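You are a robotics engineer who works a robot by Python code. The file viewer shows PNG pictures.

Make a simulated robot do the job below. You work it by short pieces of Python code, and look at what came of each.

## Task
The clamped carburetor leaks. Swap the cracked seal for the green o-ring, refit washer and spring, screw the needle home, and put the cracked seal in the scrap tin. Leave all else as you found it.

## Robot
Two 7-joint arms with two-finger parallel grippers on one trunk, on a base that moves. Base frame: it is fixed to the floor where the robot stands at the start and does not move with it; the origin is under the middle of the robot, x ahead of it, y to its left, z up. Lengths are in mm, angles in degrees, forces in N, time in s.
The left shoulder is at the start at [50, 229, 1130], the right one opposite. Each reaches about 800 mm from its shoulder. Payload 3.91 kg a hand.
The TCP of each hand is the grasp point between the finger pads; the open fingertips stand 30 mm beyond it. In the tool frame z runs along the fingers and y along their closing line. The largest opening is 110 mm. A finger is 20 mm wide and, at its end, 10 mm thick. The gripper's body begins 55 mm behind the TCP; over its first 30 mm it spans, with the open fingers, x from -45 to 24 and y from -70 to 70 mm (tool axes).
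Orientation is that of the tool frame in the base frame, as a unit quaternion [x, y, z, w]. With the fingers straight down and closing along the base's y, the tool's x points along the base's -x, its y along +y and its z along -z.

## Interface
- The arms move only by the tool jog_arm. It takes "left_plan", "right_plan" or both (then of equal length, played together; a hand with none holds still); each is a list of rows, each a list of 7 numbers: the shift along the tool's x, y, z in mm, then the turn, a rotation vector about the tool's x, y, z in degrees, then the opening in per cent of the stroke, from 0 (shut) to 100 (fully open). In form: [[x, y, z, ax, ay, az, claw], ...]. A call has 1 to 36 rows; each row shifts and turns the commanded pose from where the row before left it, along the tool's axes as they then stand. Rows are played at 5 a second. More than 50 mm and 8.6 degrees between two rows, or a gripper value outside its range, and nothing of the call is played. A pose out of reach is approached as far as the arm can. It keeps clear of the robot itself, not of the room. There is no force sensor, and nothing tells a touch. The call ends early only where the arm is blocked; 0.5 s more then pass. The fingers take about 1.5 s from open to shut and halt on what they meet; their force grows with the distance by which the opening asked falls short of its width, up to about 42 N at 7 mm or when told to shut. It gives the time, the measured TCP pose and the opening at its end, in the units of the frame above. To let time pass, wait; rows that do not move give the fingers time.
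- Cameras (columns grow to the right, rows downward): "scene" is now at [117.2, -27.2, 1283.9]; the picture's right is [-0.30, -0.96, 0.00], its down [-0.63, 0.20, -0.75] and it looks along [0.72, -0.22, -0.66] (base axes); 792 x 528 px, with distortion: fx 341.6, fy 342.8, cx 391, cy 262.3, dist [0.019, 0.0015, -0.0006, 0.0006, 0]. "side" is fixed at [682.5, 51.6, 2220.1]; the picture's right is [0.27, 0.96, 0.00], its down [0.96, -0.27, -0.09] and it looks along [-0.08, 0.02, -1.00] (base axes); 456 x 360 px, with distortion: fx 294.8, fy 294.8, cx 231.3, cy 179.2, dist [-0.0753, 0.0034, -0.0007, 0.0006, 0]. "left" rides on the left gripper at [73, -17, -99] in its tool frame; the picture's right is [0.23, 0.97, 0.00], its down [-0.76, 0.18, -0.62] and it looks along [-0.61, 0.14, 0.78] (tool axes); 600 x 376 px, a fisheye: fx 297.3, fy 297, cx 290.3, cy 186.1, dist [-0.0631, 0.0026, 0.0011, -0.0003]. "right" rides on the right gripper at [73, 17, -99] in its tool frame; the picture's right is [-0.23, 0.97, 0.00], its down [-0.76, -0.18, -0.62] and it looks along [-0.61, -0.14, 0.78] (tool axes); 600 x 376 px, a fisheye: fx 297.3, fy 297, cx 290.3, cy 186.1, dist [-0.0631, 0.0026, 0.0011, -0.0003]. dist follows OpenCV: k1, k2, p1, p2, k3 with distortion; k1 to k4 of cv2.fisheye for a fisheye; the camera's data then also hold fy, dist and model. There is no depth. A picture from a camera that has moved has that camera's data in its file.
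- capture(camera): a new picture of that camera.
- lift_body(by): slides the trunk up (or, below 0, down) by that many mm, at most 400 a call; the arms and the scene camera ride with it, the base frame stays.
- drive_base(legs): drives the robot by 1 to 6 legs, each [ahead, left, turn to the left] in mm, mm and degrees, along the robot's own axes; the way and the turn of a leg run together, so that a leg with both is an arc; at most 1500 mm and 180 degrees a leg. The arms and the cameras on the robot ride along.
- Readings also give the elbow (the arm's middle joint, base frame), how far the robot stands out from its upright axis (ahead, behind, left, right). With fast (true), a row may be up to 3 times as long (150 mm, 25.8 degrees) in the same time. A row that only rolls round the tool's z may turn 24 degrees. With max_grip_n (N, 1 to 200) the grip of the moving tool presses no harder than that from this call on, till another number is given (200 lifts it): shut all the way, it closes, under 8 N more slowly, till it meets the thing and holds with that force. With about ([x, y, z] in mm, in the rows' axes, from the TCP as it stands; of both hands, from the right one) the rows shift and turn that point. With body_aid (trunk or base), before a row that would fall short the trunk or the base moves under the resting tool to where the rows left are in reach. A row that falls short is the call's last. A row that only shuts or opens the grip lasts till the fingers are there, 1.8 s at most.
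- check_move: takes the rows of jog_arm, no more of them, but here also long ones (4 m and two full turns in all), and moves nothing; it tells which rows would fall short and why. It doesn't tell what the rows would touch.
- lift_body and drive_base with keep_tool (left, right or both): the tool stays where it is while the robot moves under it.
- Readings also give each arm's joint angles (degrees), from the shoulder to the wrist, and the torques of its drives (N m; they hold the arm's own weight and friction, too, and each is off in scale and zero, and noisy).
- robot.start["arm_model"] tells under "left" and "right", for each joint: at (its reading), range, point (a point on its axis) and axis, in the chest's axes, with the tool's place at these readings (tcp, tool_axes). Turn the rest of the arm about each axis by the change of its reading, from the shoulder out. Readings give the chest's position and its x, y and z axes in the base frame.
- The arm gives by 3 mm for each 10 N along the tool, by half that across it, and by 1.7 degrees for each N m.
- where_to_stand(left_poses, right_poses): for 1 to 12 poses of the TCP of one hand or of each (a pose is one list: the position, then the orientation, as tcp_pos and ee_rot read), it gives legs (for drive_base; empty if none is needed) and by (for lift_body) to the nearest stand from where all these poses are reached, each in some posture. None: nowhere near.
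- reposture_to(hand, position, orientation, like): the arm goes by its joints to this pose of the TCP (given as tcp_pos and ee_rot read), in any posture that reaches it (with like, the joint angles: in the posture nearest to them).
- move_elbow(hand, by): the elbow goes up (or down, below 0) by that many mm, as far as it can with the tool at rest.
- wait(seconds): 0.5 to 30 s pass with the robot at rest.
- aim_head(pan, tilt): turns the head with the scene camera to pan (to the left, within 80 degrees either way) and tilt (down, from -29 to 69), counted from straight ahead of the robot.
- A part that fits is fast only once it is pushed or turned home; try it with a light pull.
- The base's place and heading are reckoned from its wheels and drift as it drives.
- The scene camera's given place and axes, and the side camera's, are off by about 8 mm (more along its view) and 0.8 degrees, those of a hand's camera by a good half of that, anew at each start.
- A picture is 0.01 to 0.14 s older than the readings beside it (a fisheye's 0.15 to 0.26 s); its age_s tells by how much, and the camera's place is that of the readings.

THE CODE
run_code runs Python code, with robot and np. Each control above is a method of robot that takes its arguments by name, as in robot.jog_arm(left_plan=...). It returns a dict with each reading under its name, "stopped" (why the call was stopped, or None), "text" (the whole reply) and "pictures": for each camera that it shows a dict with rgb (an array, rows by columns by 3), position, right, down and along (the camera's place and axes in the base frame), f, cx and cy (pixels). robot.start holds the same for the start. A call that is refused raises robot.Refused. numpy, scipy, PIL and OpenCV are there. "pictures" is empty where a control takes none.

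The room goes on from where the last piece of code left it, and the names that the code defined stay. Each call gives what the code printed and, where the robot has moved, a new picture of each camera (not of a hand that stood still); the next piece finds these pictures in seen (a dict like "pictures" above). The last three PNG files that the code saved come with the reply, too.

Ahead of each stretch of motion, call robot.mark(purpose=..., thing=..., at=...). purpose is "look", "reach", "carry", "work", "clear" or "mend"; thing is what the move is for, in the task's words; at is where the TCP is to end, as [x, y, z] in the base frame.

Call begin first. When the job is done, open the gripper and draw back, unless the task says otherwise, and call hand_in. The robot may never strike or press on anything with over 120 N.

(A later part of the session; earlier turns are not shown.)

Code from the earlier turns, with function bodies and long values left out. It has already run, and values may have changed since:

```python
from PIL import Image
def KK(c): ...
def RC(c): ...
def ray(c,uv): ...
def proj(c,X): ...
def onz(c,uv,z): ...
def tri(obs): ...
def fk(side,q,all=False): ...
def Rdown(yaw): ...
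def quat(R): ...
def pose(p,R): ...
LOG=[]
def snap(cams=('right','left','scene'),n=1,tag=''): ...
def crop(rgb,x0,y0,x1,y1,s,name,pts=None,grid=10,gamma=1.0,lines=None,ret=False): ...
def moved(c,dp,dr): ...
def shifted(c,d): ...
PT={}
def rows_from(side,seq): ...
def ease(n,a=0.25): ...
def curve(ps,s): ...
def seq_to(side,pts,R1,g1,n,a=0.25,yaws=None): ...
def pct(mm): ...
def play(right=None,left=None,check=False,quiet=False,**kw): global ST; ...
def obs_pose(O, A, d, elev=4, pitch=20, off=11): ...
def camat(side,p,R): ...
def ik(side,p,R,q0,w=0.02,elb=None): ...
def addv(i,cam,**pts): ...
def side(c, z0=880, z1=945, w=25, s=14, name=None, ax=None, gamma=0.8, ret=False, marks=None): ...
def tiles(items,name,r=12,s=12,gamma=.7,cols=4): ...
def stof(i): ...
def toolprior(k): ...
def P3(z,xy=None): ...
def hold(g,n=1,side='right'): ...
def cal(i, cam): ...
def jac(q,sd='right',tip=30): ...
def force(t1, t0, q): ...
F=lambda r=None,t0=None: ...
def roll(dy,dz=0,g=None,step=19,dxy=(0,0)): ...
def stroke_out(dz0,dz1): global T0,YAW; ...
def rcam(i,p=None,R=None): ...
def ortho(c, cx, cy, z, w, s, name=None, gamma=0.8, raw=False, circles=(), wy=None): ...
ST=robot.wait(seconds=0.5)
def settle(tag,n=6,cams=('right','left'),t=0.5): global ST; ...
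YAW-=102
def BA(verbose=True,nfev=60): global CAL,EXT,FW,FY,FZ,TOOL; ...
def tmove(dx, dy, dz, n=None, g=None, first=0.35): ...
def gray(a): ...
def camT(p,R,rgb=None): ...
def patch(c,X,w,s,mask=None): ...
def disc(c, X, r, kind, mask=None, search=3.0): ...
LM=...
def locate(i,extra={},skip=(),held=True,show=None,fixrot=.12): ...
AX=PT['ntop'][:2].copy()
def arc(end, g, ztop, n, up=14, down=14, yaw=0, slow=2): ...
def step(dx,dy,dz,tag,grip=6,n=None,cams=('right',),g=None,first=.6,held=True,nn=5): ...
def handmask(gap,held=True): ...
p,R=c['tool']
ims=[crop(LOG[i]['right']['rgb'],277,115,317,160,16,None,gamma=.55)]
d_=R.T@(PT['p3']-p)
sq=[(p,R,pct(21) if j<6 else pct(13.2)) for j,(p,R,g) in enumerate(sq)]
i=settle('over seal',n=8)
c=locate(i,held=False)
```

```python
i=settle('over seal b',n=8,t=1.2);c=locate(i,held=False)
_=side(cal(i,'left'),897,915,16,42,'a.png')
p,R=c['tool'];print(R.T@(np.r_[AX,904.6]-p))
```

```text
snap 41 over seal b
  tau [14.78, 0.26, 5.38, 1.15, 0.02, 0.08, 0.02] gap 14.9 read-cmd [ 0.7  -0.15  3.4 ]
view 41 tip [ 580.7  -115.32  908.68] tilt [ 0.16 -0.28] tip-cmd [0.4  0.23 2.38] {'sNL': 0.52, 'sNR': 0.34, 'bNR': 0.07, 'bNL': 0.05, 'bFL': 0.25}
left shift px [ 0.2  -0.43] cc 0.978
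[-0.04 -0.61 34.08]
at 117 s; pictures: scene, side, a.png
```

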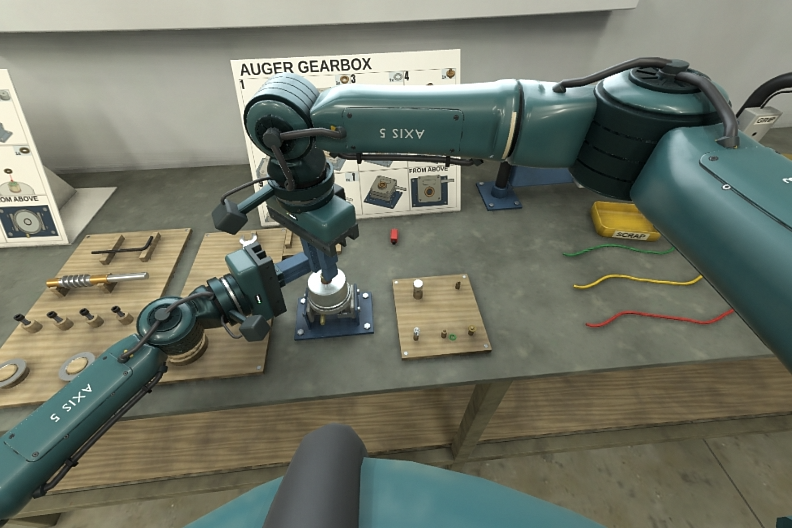

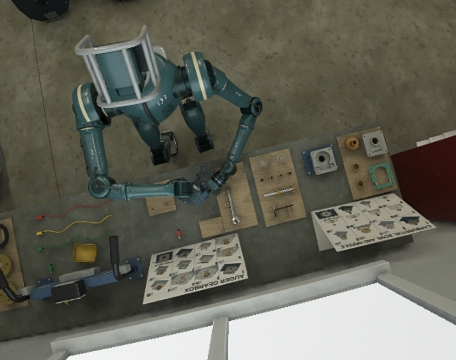

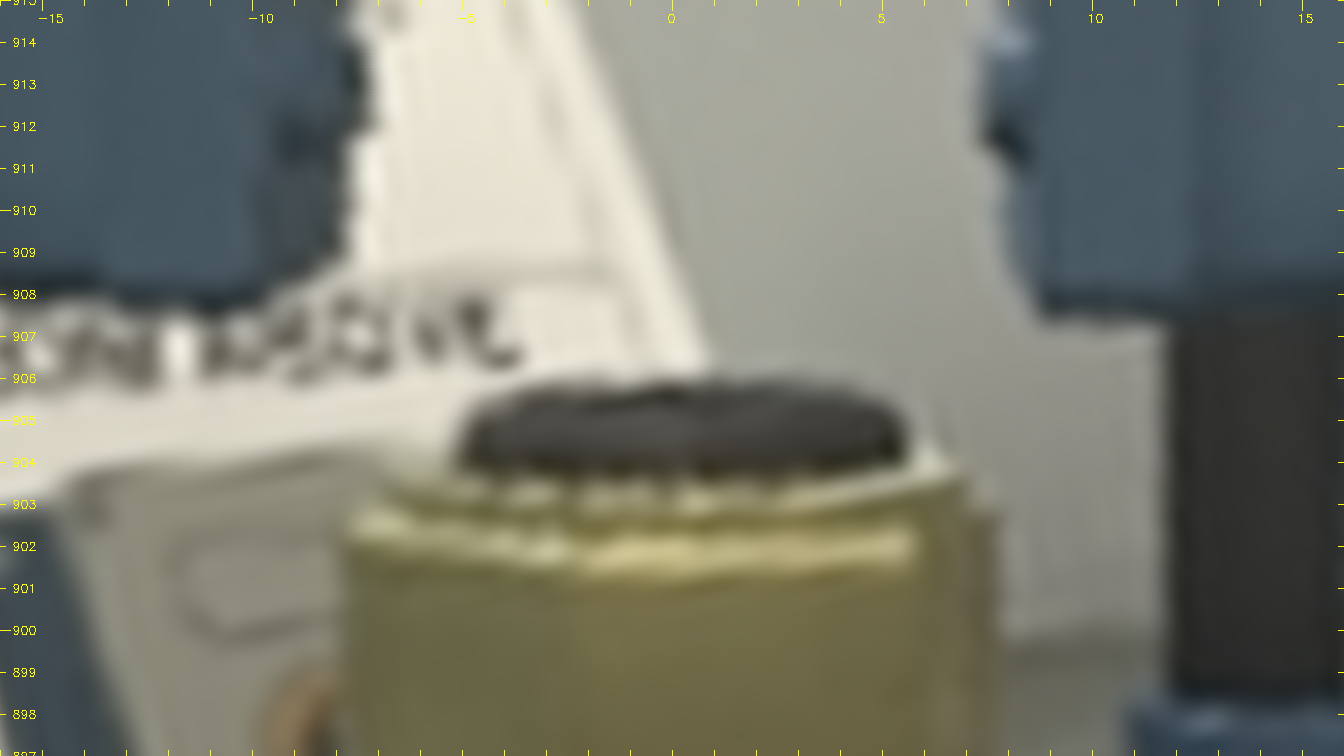

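```python
r=play(hold(pct(10.9),3),max_grip_n=12)
i=settle('narrowed',n=6,t=1.5);c=locate(i,held=False)
_=side(cal(i,'left'),897,915,16,42,'a.png')
```

```text
right cmd [ 580.3  -115.55  936.3 ] read-cmd [ 0.7  -0.15  3.4 ] rot [-0.09 -0.21 -0.18] gap 11.8 q [89.7, 6.5, -90.6, 83.0, -90.5, 89.4, -56.4] tau [14.78, -0.06, 5.47, 1.04, 0.02, 0.09, 0.02]
t 118.5 stopped None chest [130.2, -156.8, 1134.3]
snap 42 narrowed
  tau [14.72, 0.34, 5.63, 0.93, 0.02, 0.11, 0.02] gap 10.7 read-cmd [ 0.7  -0.15  3.4 ]
view 42 tip [ 580.69 -115.29  908.67] tilt [ 0.16 -0.29] tip-cmd [0.39 0.26 2.37] {'sNL': 0.51, 'sNR': 0.36, 'bNR': 0.08, 'bNL': 0.04, 'bFL': 0.25}
left shift px [ 0.2  -0.43] cc 0.976
at 120 s; pictures: scene, right, side, a.png
```

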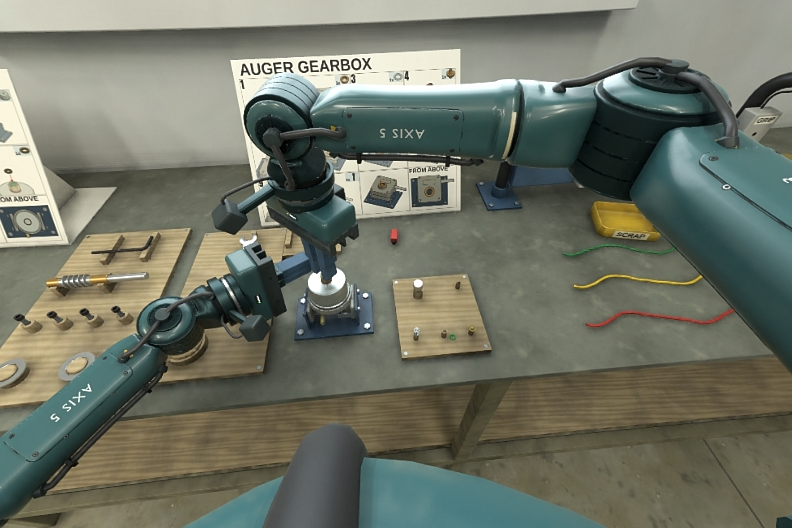

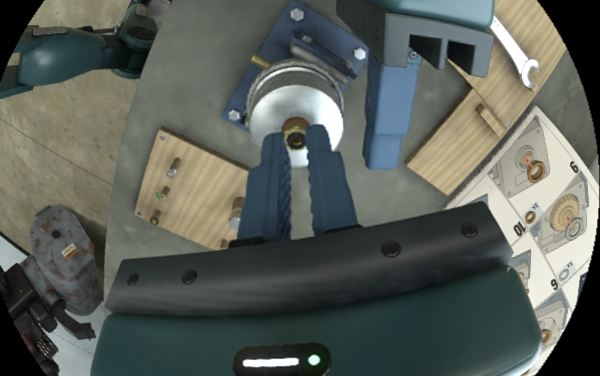

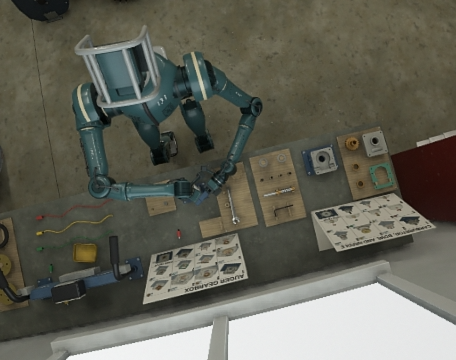

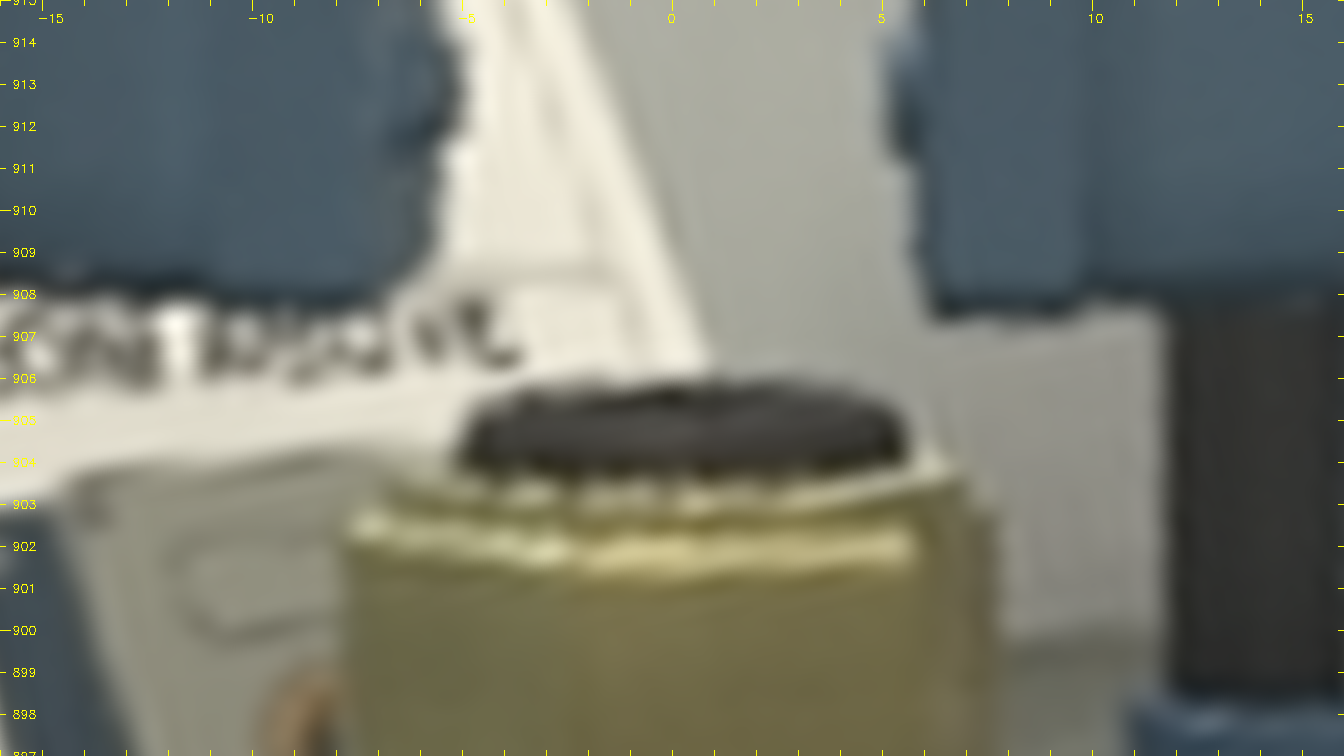

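```python
r=play(hold(pct(12.6),2),max_grip_n=12)
i=settle('set 12.6',n=6,t=1.5);c=locate(i,held=False)
_=side(cal(i,'left'),897,915,16,42,'a.png')
```

```text
right cmd [ 580.3  -115.55  936.3 ] read-cmd [ 0.7  -0.15  3.4 ] rot [-0.09 -0.21 -0.18] gap 12.7 q [89.7, 6.5, -90.6, 83.0, -90.5, 89.4, -56.4] tau [14.79, 0.17, 5.4, 0.99, 0.03, 0.08, 0.01]
t 120.8 stopped None chest [130.2, -156.8, 1134.3]
snap 43 set 12.6
  tau [14.94, 0.18, 5.54, 1.05, -0.01, 0.07, 0.03] gap 12.7 read-cmd [ 0.7  -0.15  3.4 ]
view 43 tip [ 580.68 -115.3   908.68] tilt [ 0.15 -0.29] tip-cmd [0.38 0.25 2.38] {'sNL': 0.49, 'sNR': 0.35, 'bNR': 0.08, 'bNL': 0.03, 'bFL': 0.25}
left shift px [ 0.2  -0.39] cc 0.975
at 122 s; pictures: scene, side, a.png
```

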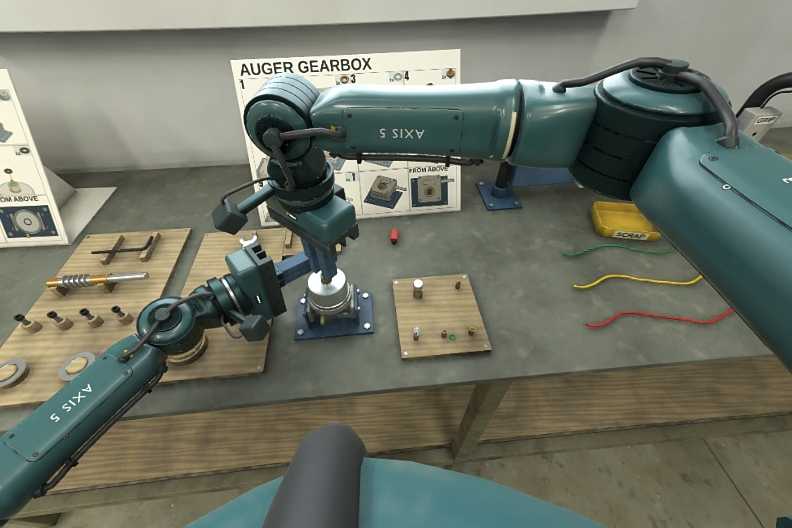

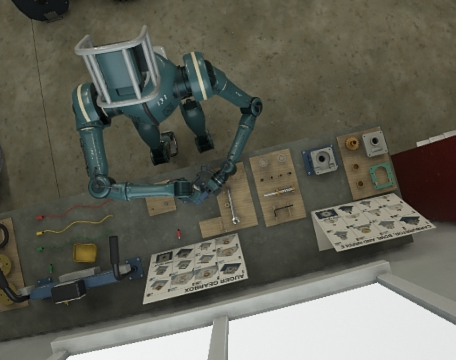

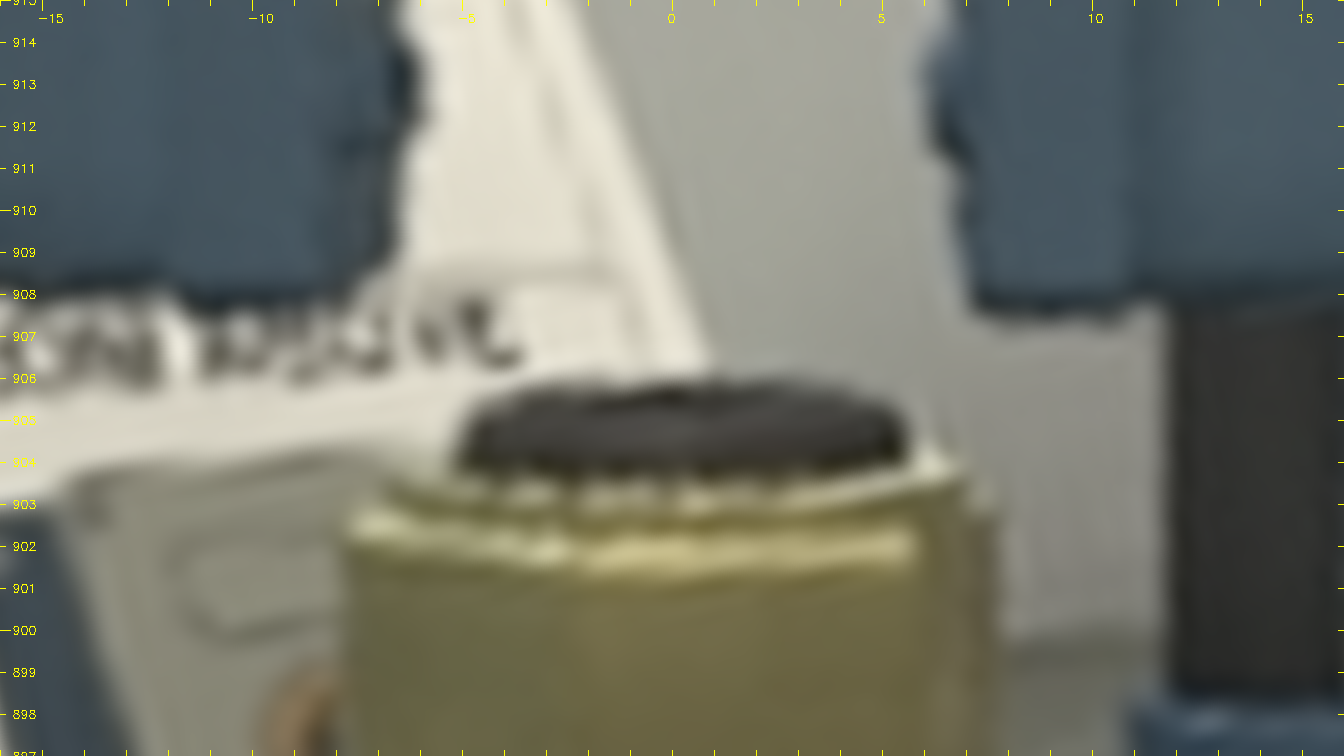

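```python
T0=np.array([14.82,0.2,5.5,1.02,0.015,0.087,0.02])
i,c=step(0,-0.3,4.45,'tips on collar',grip=12,cams=('right','left'),held=False,first=.4,nn=8,n=4)
_=side(cal(i,'left'),897,915,16,42,'a.png')
p,R=c['tool'];print(R.T@(np.r_[AX,904.6]-p))
```

```text
t 123.6 stopped None chest [130.0, -156.9, 1134.4]
snap 44 tips on collar
  tau [13.55, 0.26, 4.81, 1.04, 0.1, -0.05, 0.03] gap 12.6 read-cmd [ 0.42 -0.15  4.45]
  F [-0.19  0.66 -2.76 -0.01]
view 44 tip [ 579.53 -116.06  904.77] tilt [ 0.23 -0.32] tip-cmd [-0.55 -0.31  2.92] {'sNL': 0.62, 'sNR': 0.38, 'bNR': 0.07, 'bNL': 0.1, 'bFL': 0.28}
left shift px [ 0.14 -0.2 ] cc 0.979
[-0.31  0.75 30.17]
at 124 s; pictures: scene, right, side, a.png
```

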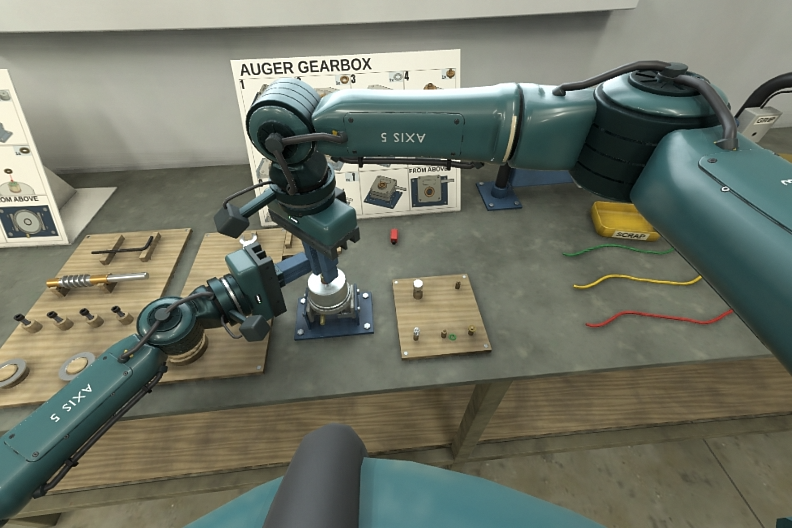

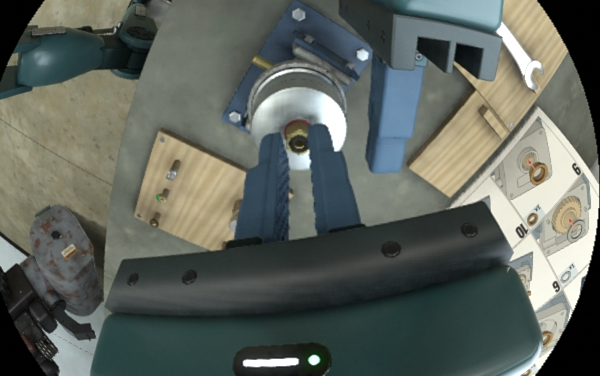

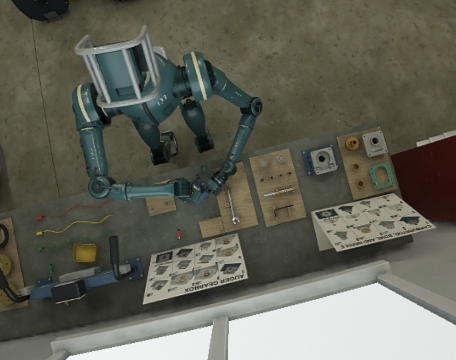

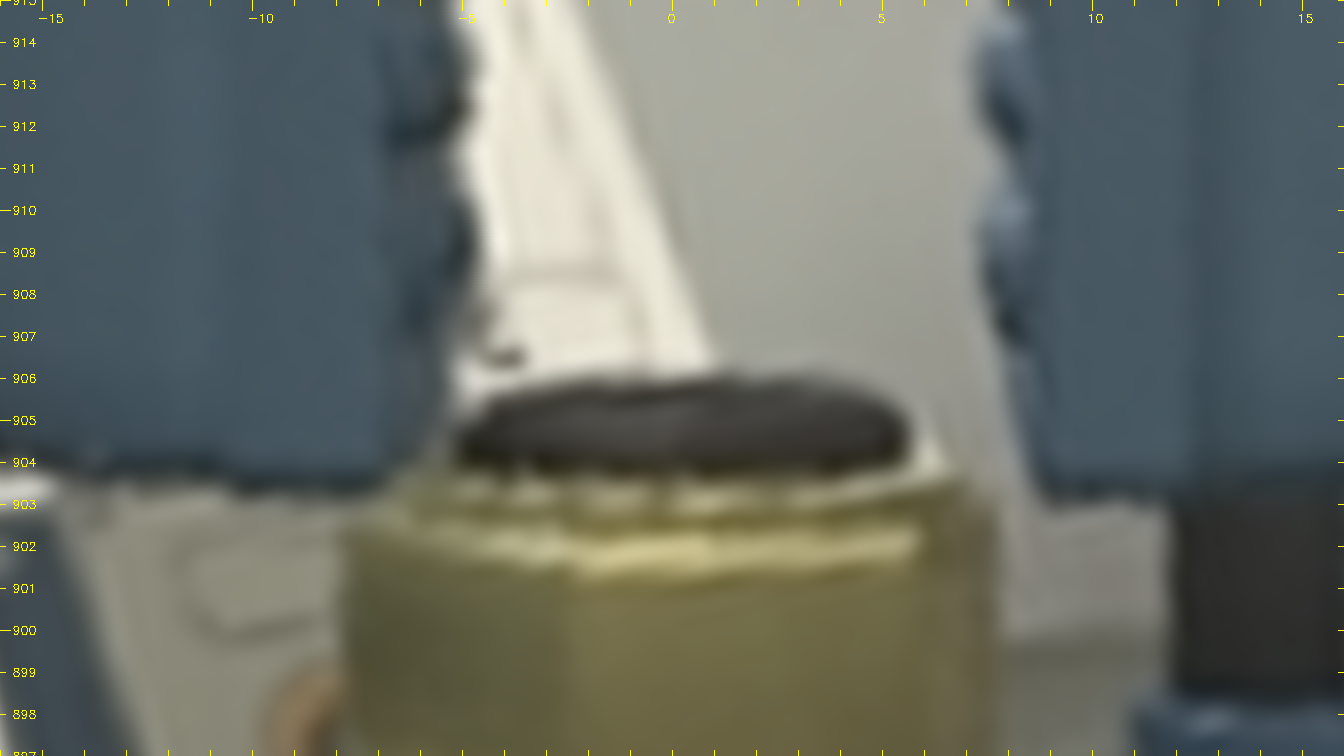

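```python
i,c=step(-0.2,0.75,-0.3,'tips centred',grip=12,cams=('right','left'),held=False,first=1,nn=8,n=2)
_=side(cal(i,'left'),897,915,16,42,'a.png')
p,R=c['tool'];print(R.T@(np.r_[AX,904.6]-p))
```

```text
t 124.7 stopped None chest [129.8, -156.9, 1134.3]
snap 45 tips centred
  tau [13.78, -0.13, 4.93, 0.71, -0.12, -0.15, 0.02] gap 12.7 read-cmd [-0.67  0.59  4.25]
  F [ 0.85  0.92 -2.7  -0.  ]
view 45 tip [ 580.25 -115.4   904.6 ] tilt [ 0.14 -0.38] tip-cmd [-0.51 -0.01  2.45] {'sNL': 0.45, 'sNR': 0.43, 'bNR': 0.09, 'bNL': 0.13, 'bFL': 0.31}
left shift px [0.32 0.08] cc 0.974
[-0.3  -0.23 30.  ]
at 125 s; pictures: scene, side, a.png
```

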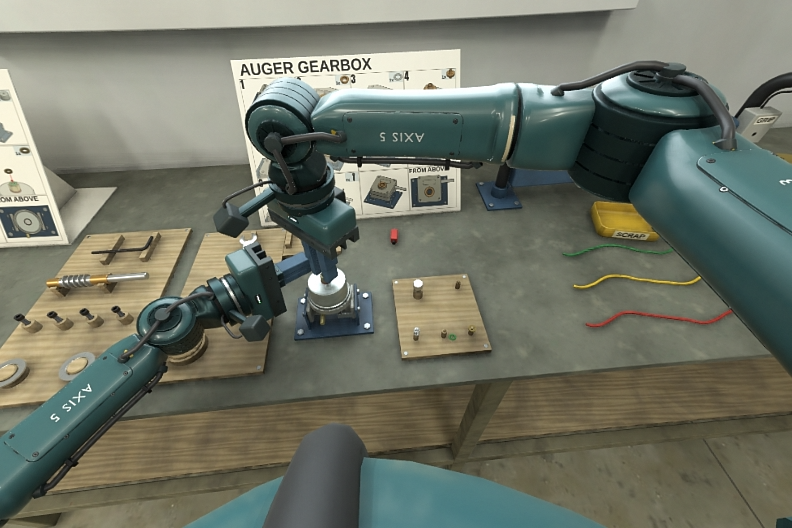

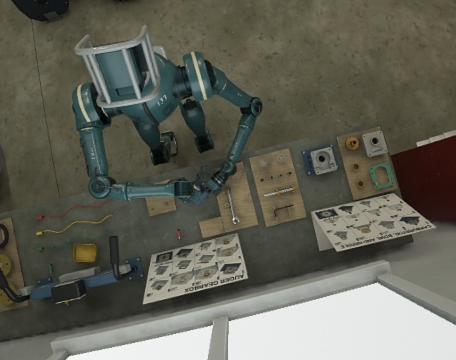

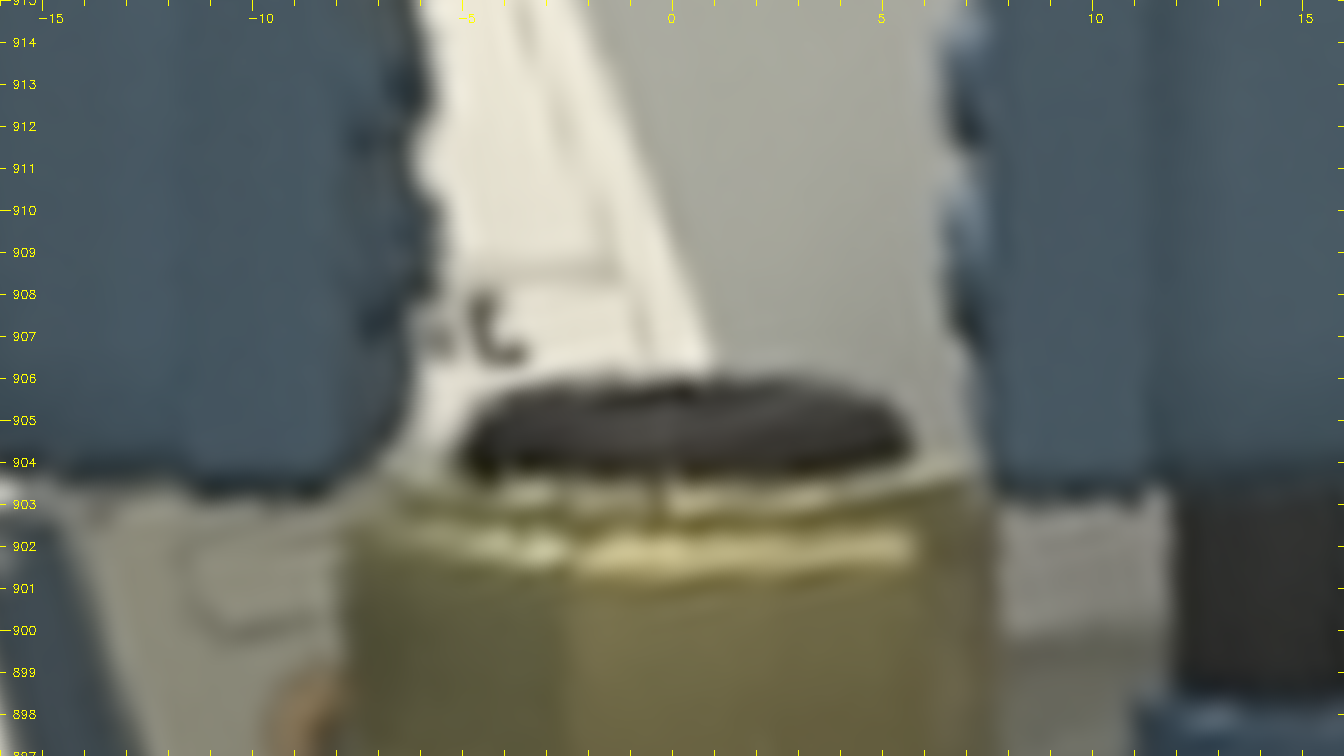

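```python
r=play(hold(0,2),max_grip_n=12)
i=settle('seal gripped',n=6);c=locate(i);print(F())
a=side(cal(i,'left'),899,915,12,28)
if 8.5<ST['right_finger_gap']<11.9:
    robot.mark(purpose="carry",thing="cracked seal (out of its seat, to the board for now)",at=[565,-295,838])
    i,c=step(0,0,-5,'seal lifted',grip=12,cams=('right','left'),nn=8,n=5)
    b=side(cal(i,'left'),899,915,12,28);a=np.hstack([a,b])
Image.fromarray(a).save('a.png')
crop(LOG[i]['right']['rgb'],267,110,327,170,13,'b.png',gamma=.65)
```

```text
right cmd [ 580.77 -115.39  932.15] read-cmd [-0.77  0.79  4.25] rot [-0.09 -0.21 -0.13] gap 9.2 q [89.3, 6.5, -90.9, 83.0, -90.8, 89.1, -56.4] tau [13.74, 0.06, 4.73, 1.17, 0.05, 0.0, 0.02]
t 126.0 stopped None chest [130.0, -156.8, 1134.3]
snap 46 seal gripped
  tau [13.54, 0.44, 4.84, 0.87, 0.06, 0.06, 0.03] gap 9.2 read-cmd [-0.77  0.79  4.25]
view 46 tip [ 580.2  -115.27  904.62] tilt [ 0.16 -0.33] tip-cmd [-0.57  0.12  2.47] {'sNL': 0.49, 'sNR': 0.32, 'bNR': 0.05, 'bNL': 0.09, 'bFL': 0.33}
[-0.12  0.13 -2.46 -0.01]
left shift px [ 0.31 -0.15] cc 0.975
t 127.8 stopped None chest [130.2, -156.8, 1134.3]
snap 47 seal lifted
  tau [14.53, 0.01, 5.41, 1.01, 0.02, 0.07, 0.01] gap 9.2 read-cmd [-1.27  0.59  1.55]
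  F [-0.01  0.1  -0.46  0.01]
view 47 tip [ 580.14 -115.15  908.16] tilt [ 0.13 -0.33] tip-cmd [-0.62  0.24  1.01] {'sNL': 0.5, 'sNR': 0.25, 'bNR': 0.18, 'bNL': 0.18, 'bFL': 0.27}
left shift px [ 0.26 -0.48] cc 0.974
at 128 s; pictures: scene, right, side, a.png, b.png
```

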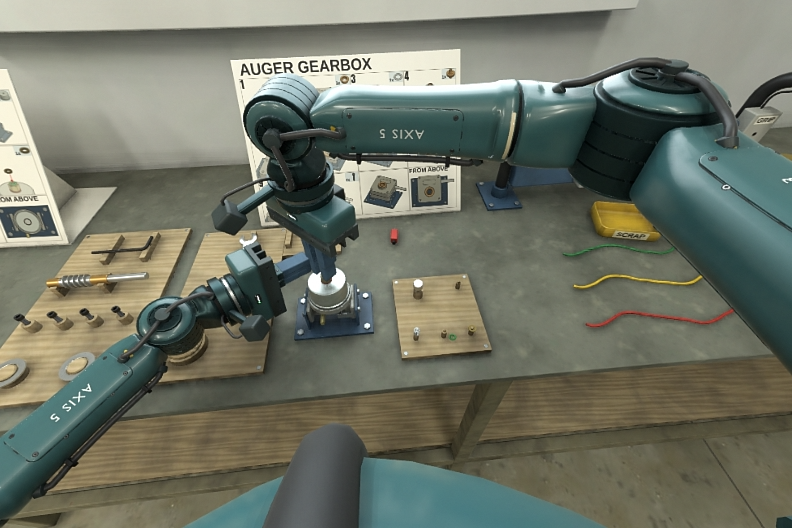

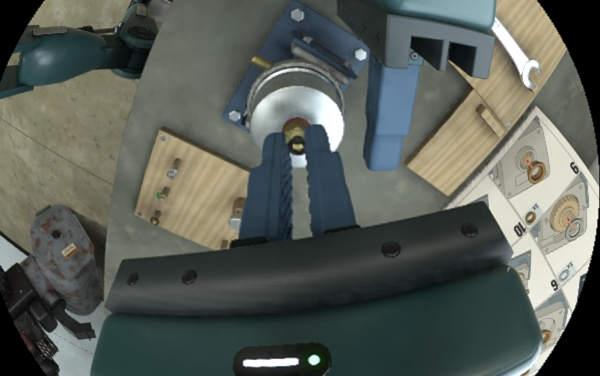

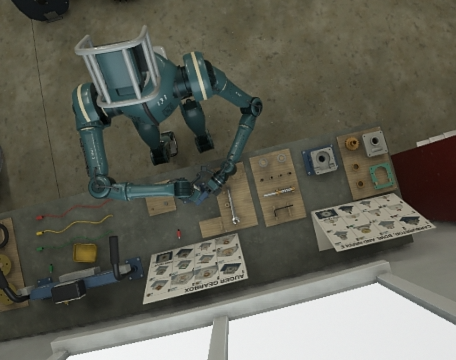

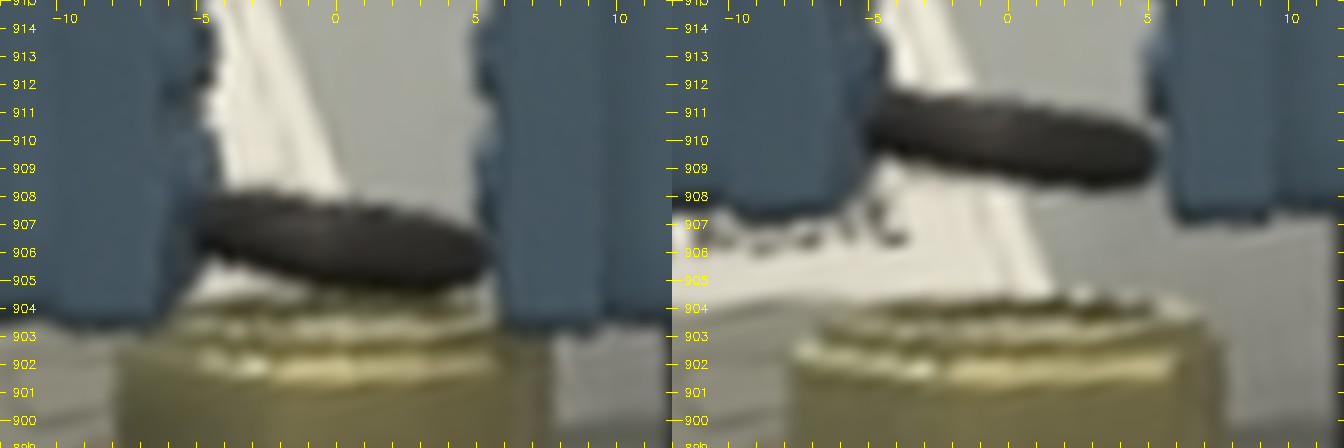

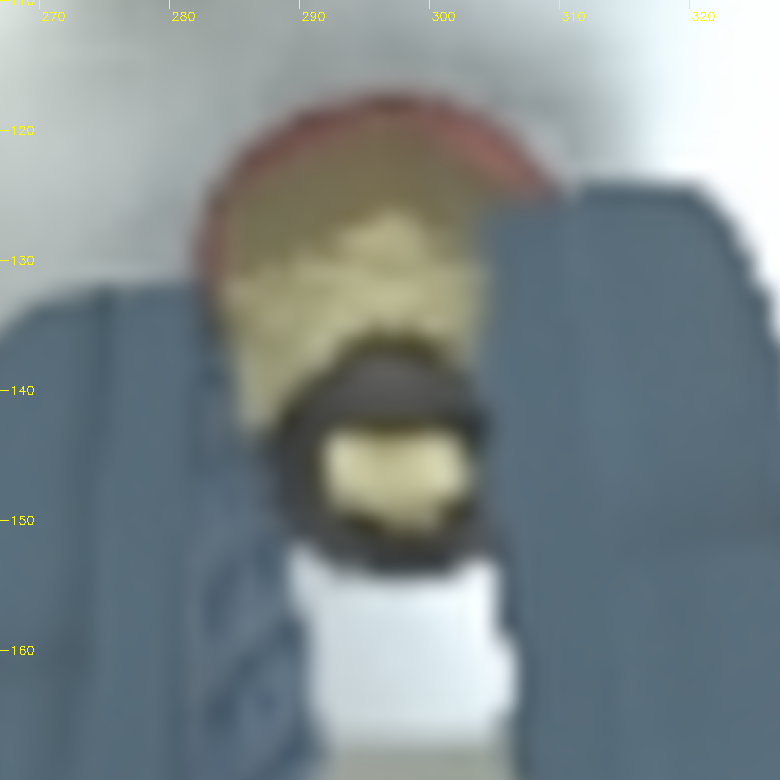

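```python
sq=arc([565,-303,836.5],0,975,20,up=5,down=30)
for a in sq[::2]:print(a[0])
r=play(sq,max_grip_n=12)
i=settle('seal at board',n=8);c=locate(i,show='c.png')
_=side(cal(i,'left'),897,911,14,45,'a.png',gamma=.9)
crop(LOG[i]['right']['rgb'],267,110,327,170,13,'b.png',gamma=.65)
```

```text
[ 580.77 -115.39  938.84]
[ 580.61 -117.29  947.61]
[ 579.   -136.45  957.73]
[ 576.01 -171.93  961.32]
[ 572.21 -217.25  955.53]
[ 568.38 -262.75  936.72]
[ 565.75 -294.08  903.93]
[ 565.   -302.95  869.49]
[ 565.   -303.    847.38]
[ 565.   -303.    838.19]
right cmd [ 565.  -303.   836.5] read-cmd [1.1 0.4 2.3] rot [-0.09 -0.21 -0.13] gap 9.2 q [80.0, 38.4, -96.8, 103.6, -101.1, 79.4, -66.2] tau [11.99, -0.3, 4.58, 1.63, 0.15, -0.16, 0.03]
t 132.6 stopped None chest [129.8, -156.9, 1134.7]
snap 48 seal at board
  tau [11.84, 0.09, 4.77, 1.92, 0.04, -0.27, 0.02] gap 9.2 read-cmd [1.1 0.4 2.3]
view 48 tip [ 565.9  -302.26  808.09] tilt [ 0.1  -0.28] tip-cmd [0.9  0.74 1.59] {'sFL': 0.14, 'sNR': 0.36, 'oring2': 0.39}
left shift px [-0.06  0.03] cc 0.977
at 133 s; pictures: scene, right, side, c.png, a.png, b.png
```

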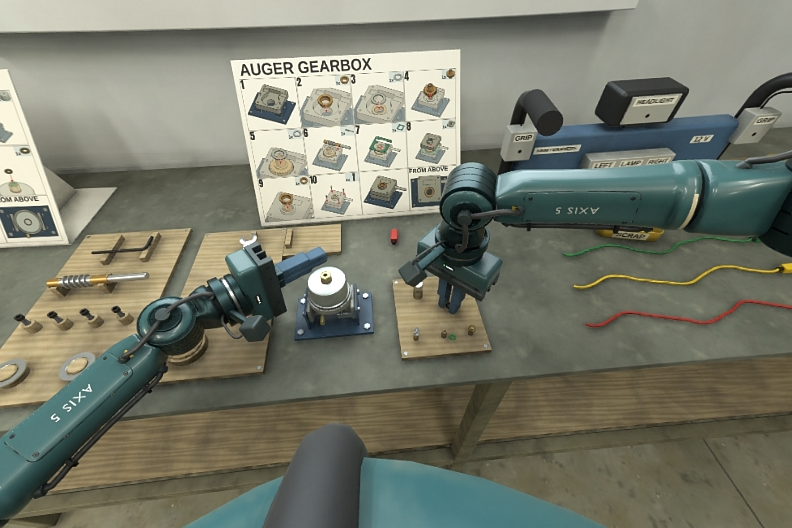

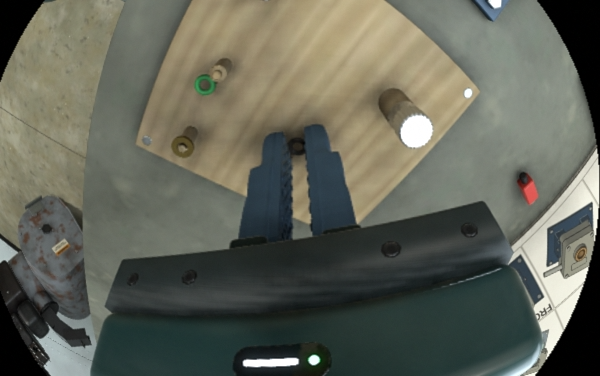

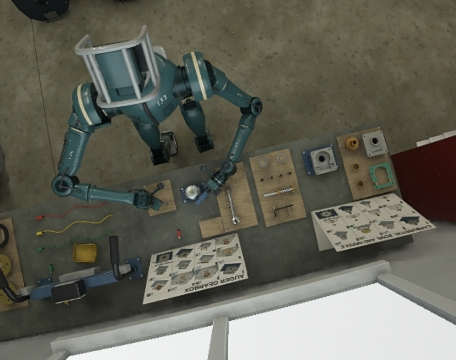

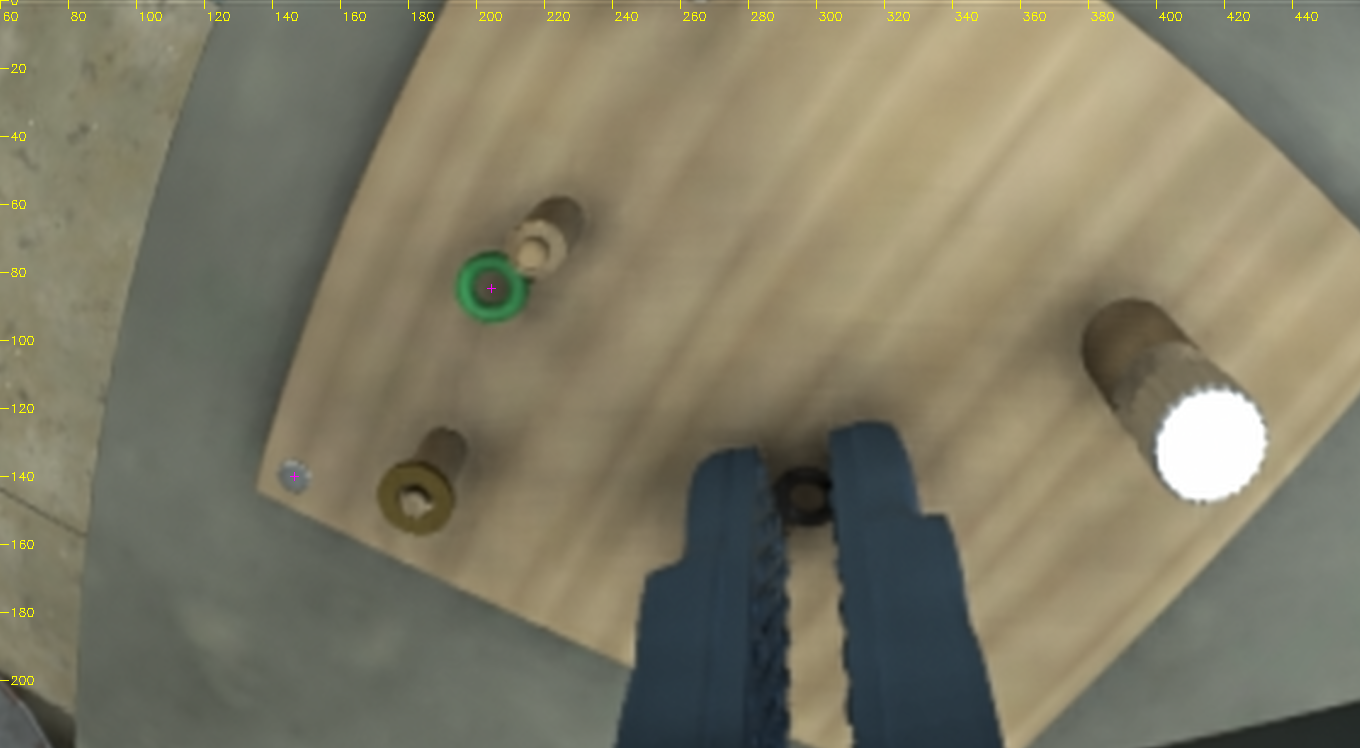

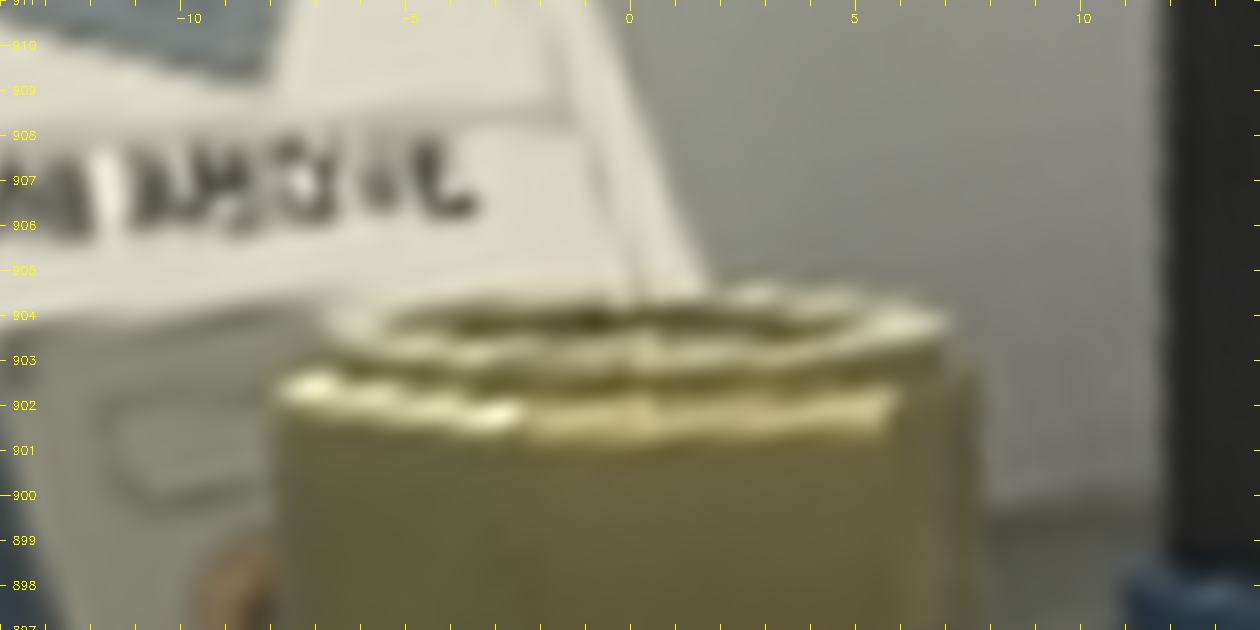

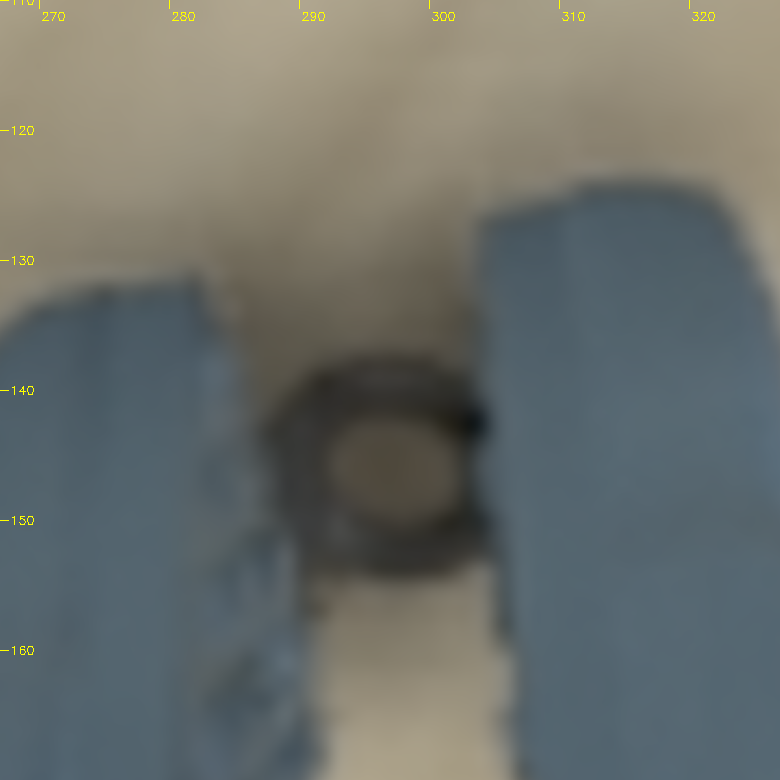

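```python
robot.mark(purpose="clear",thing="cracked seal",at=[565,-303,860])
r=play(hold(pct(19),2),max_grip_n=12)
i=settle('seal released',cams=('right',));c=locate(i,held=False)
crop(LOG[i]['right']['rgb'],267,110,327,170,13,'b.png',gamma=.65)
print('seal',disc(c,np.array([565.9,-302.3,809.]),5.3,'dark'))
sq=arc([509.6,-293.5,838.0],pct(19),875,17,up=24,down=22,yaw=-61)
for a in sq:print(a[0],np.degrees(np.arctan2(a[1][1,0],a[1][0,0])).round(1))
play(sq,check=True)
```

```text
right cmd [ 565.  -303.   836.5] read-cmd [1.  0.5 2.3] rot [-0.09 -0.21 -0.13] gap 19.5 q [80.0, 38.5, -96.8, 103.7, -101.1, 79.4, -66.2] tau [12.0, 0.51, 4.68, 1.71, -0.07, -0.04, -0.01]
t 133.9 stopped None chest [130.0, -156.8, 1134.6]
snap 49 seal released
  tau [12.13, 0.52, 4.59, 1.66, -0.07, -0.08, 0.01] gap 19.5 read-cmd [1.  0.5 2.3]
view 49 tip [ 565.83 -302.13  808.11] tilt [ 0.1  -0.27] tip-cmd [0.83 0.87 1.61] {'sFL': 0.14, 'sNR': 0.38, 'oring2': 0.41}
seal [ 566.2  -302.58  809.  ]
[ 565.   -303.    837.34] 133.0
[ 565.   -303.    839.16] 133.0
[ 565.  -303.   842.6] 133.0
[ 565.   -303.    847.96] 130.6
[ 565.   -303.    855.28] 125.6
[ 563.74 -302.78  864.06] 119.7
[ 554.89 -301.27  869.12] 113.1
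[ 543.9  -299.38  871.06] 106.1
[ 532.43 -297.42  871.14] 98.9
[ 521.4  -295.52  869.42] 91.9
[ 512.13 -293.93  865.06] 85.3
[ 509.6  -293.5   856.78] 79.4
[ 509.6  -293.5   849.46] 74.4
[ 509.6 -293.5  844.1] 72.0
[ 509.6  -293.5   840.66] 72.0
[ 509.6  -293.5   838.84] 72.0
[ 509.6 -293.5  838. ] 72.0
right_plan 17 max step 11.62982191910812 7.164974255753823
every row is in reach
at 134 s; pictures: scene, right, side, b.png
```

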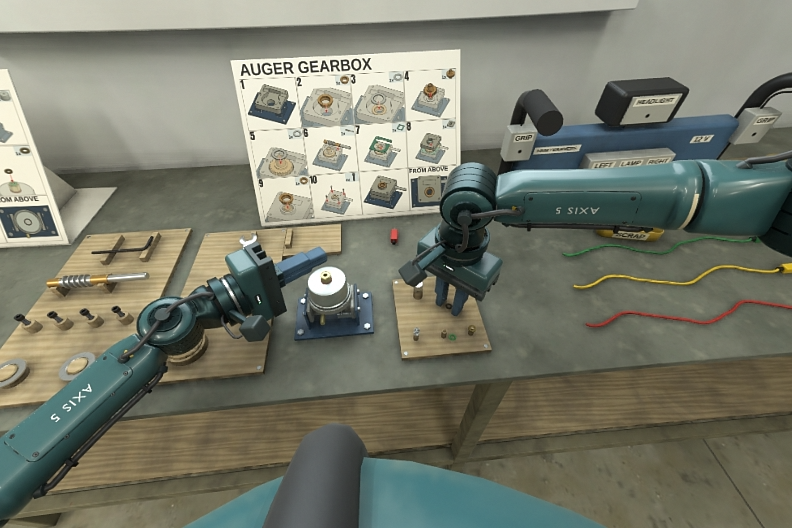

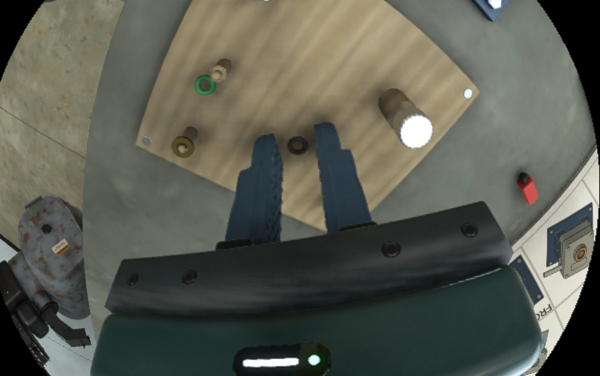

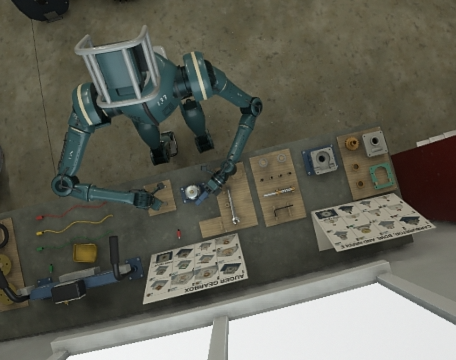

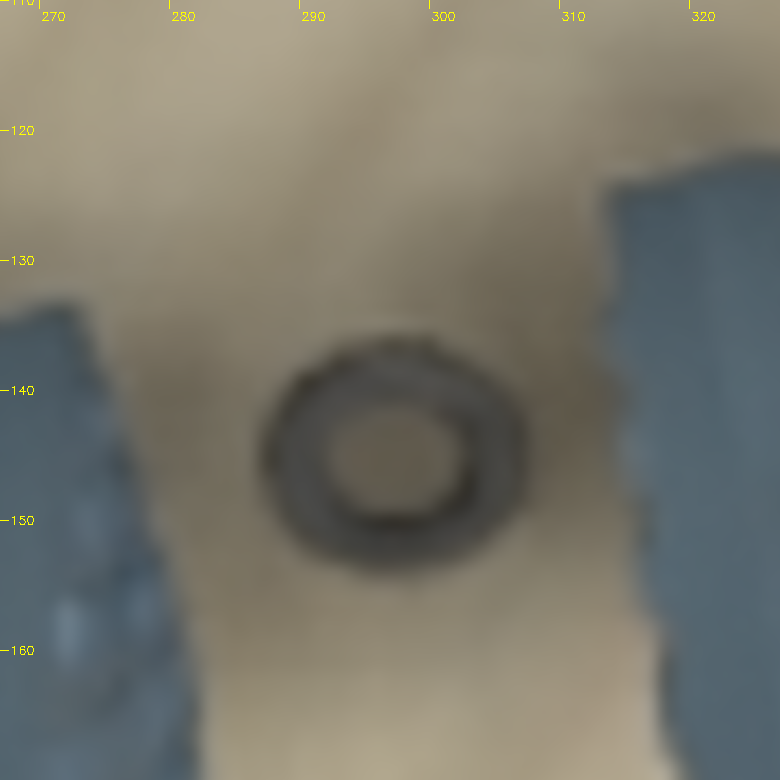

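```python
PT['seal']=np.array([566.2,-302.58,809.]);LM['seal']=(5.3,'dark')
robot.mark(purpose="reach",thing="green o-ring",at=[509.7,-293.7,838.3])
r=play(sq,max_grip_n=5);YAW-=61
i=settle('around green',n=8);c=locate(i,held=False,skip=('oring2',),show='c.png')
p,R=c['tool'];print('ring in tool',R.T@(PT['oring2']-p))
X=PT['oring2'];_=ortho(c,X[0],X[1],809.2,16,22,'b.png',circles=[(X[0],X[1],809.2,5.4)],gamma=.7)
```

```text
right cmd [ 509.6 -293.5  838. ] read-cmd [-0.4 -1.   3.2] rot [ 0.07 -0.09  0.18] gap 19.5 q [76.2, 41.2, -94.8, 115.8, -105.7, 82.2, 4.0] tau [11.49, 0.28, 4.79, 2.04, -0.06, 0.04, 0.0]
t 138.2 stopped None chest [130.5, -158.2, 1138.0]
snap 50 around green
  tau [11.64, 0.58, 4.9, 2.49, -0.01, 0.09, 0.03] gap 19.5 read-cmd [-0.4 -0.9  3.2]
view 50 tip [ 509.86 -293.    809.49] tilt [ 0.09 -0.09] tip-cmd [0.26 0.5  1.49] {'sFR': 0.36, 'sNL': 0.19, 'sNR': 0.28, 'seal': 0.49}
ring in tool [-0.71  0.08 30.29]
at 139 s; pictures: scene, right, side, c.png, b.png
```

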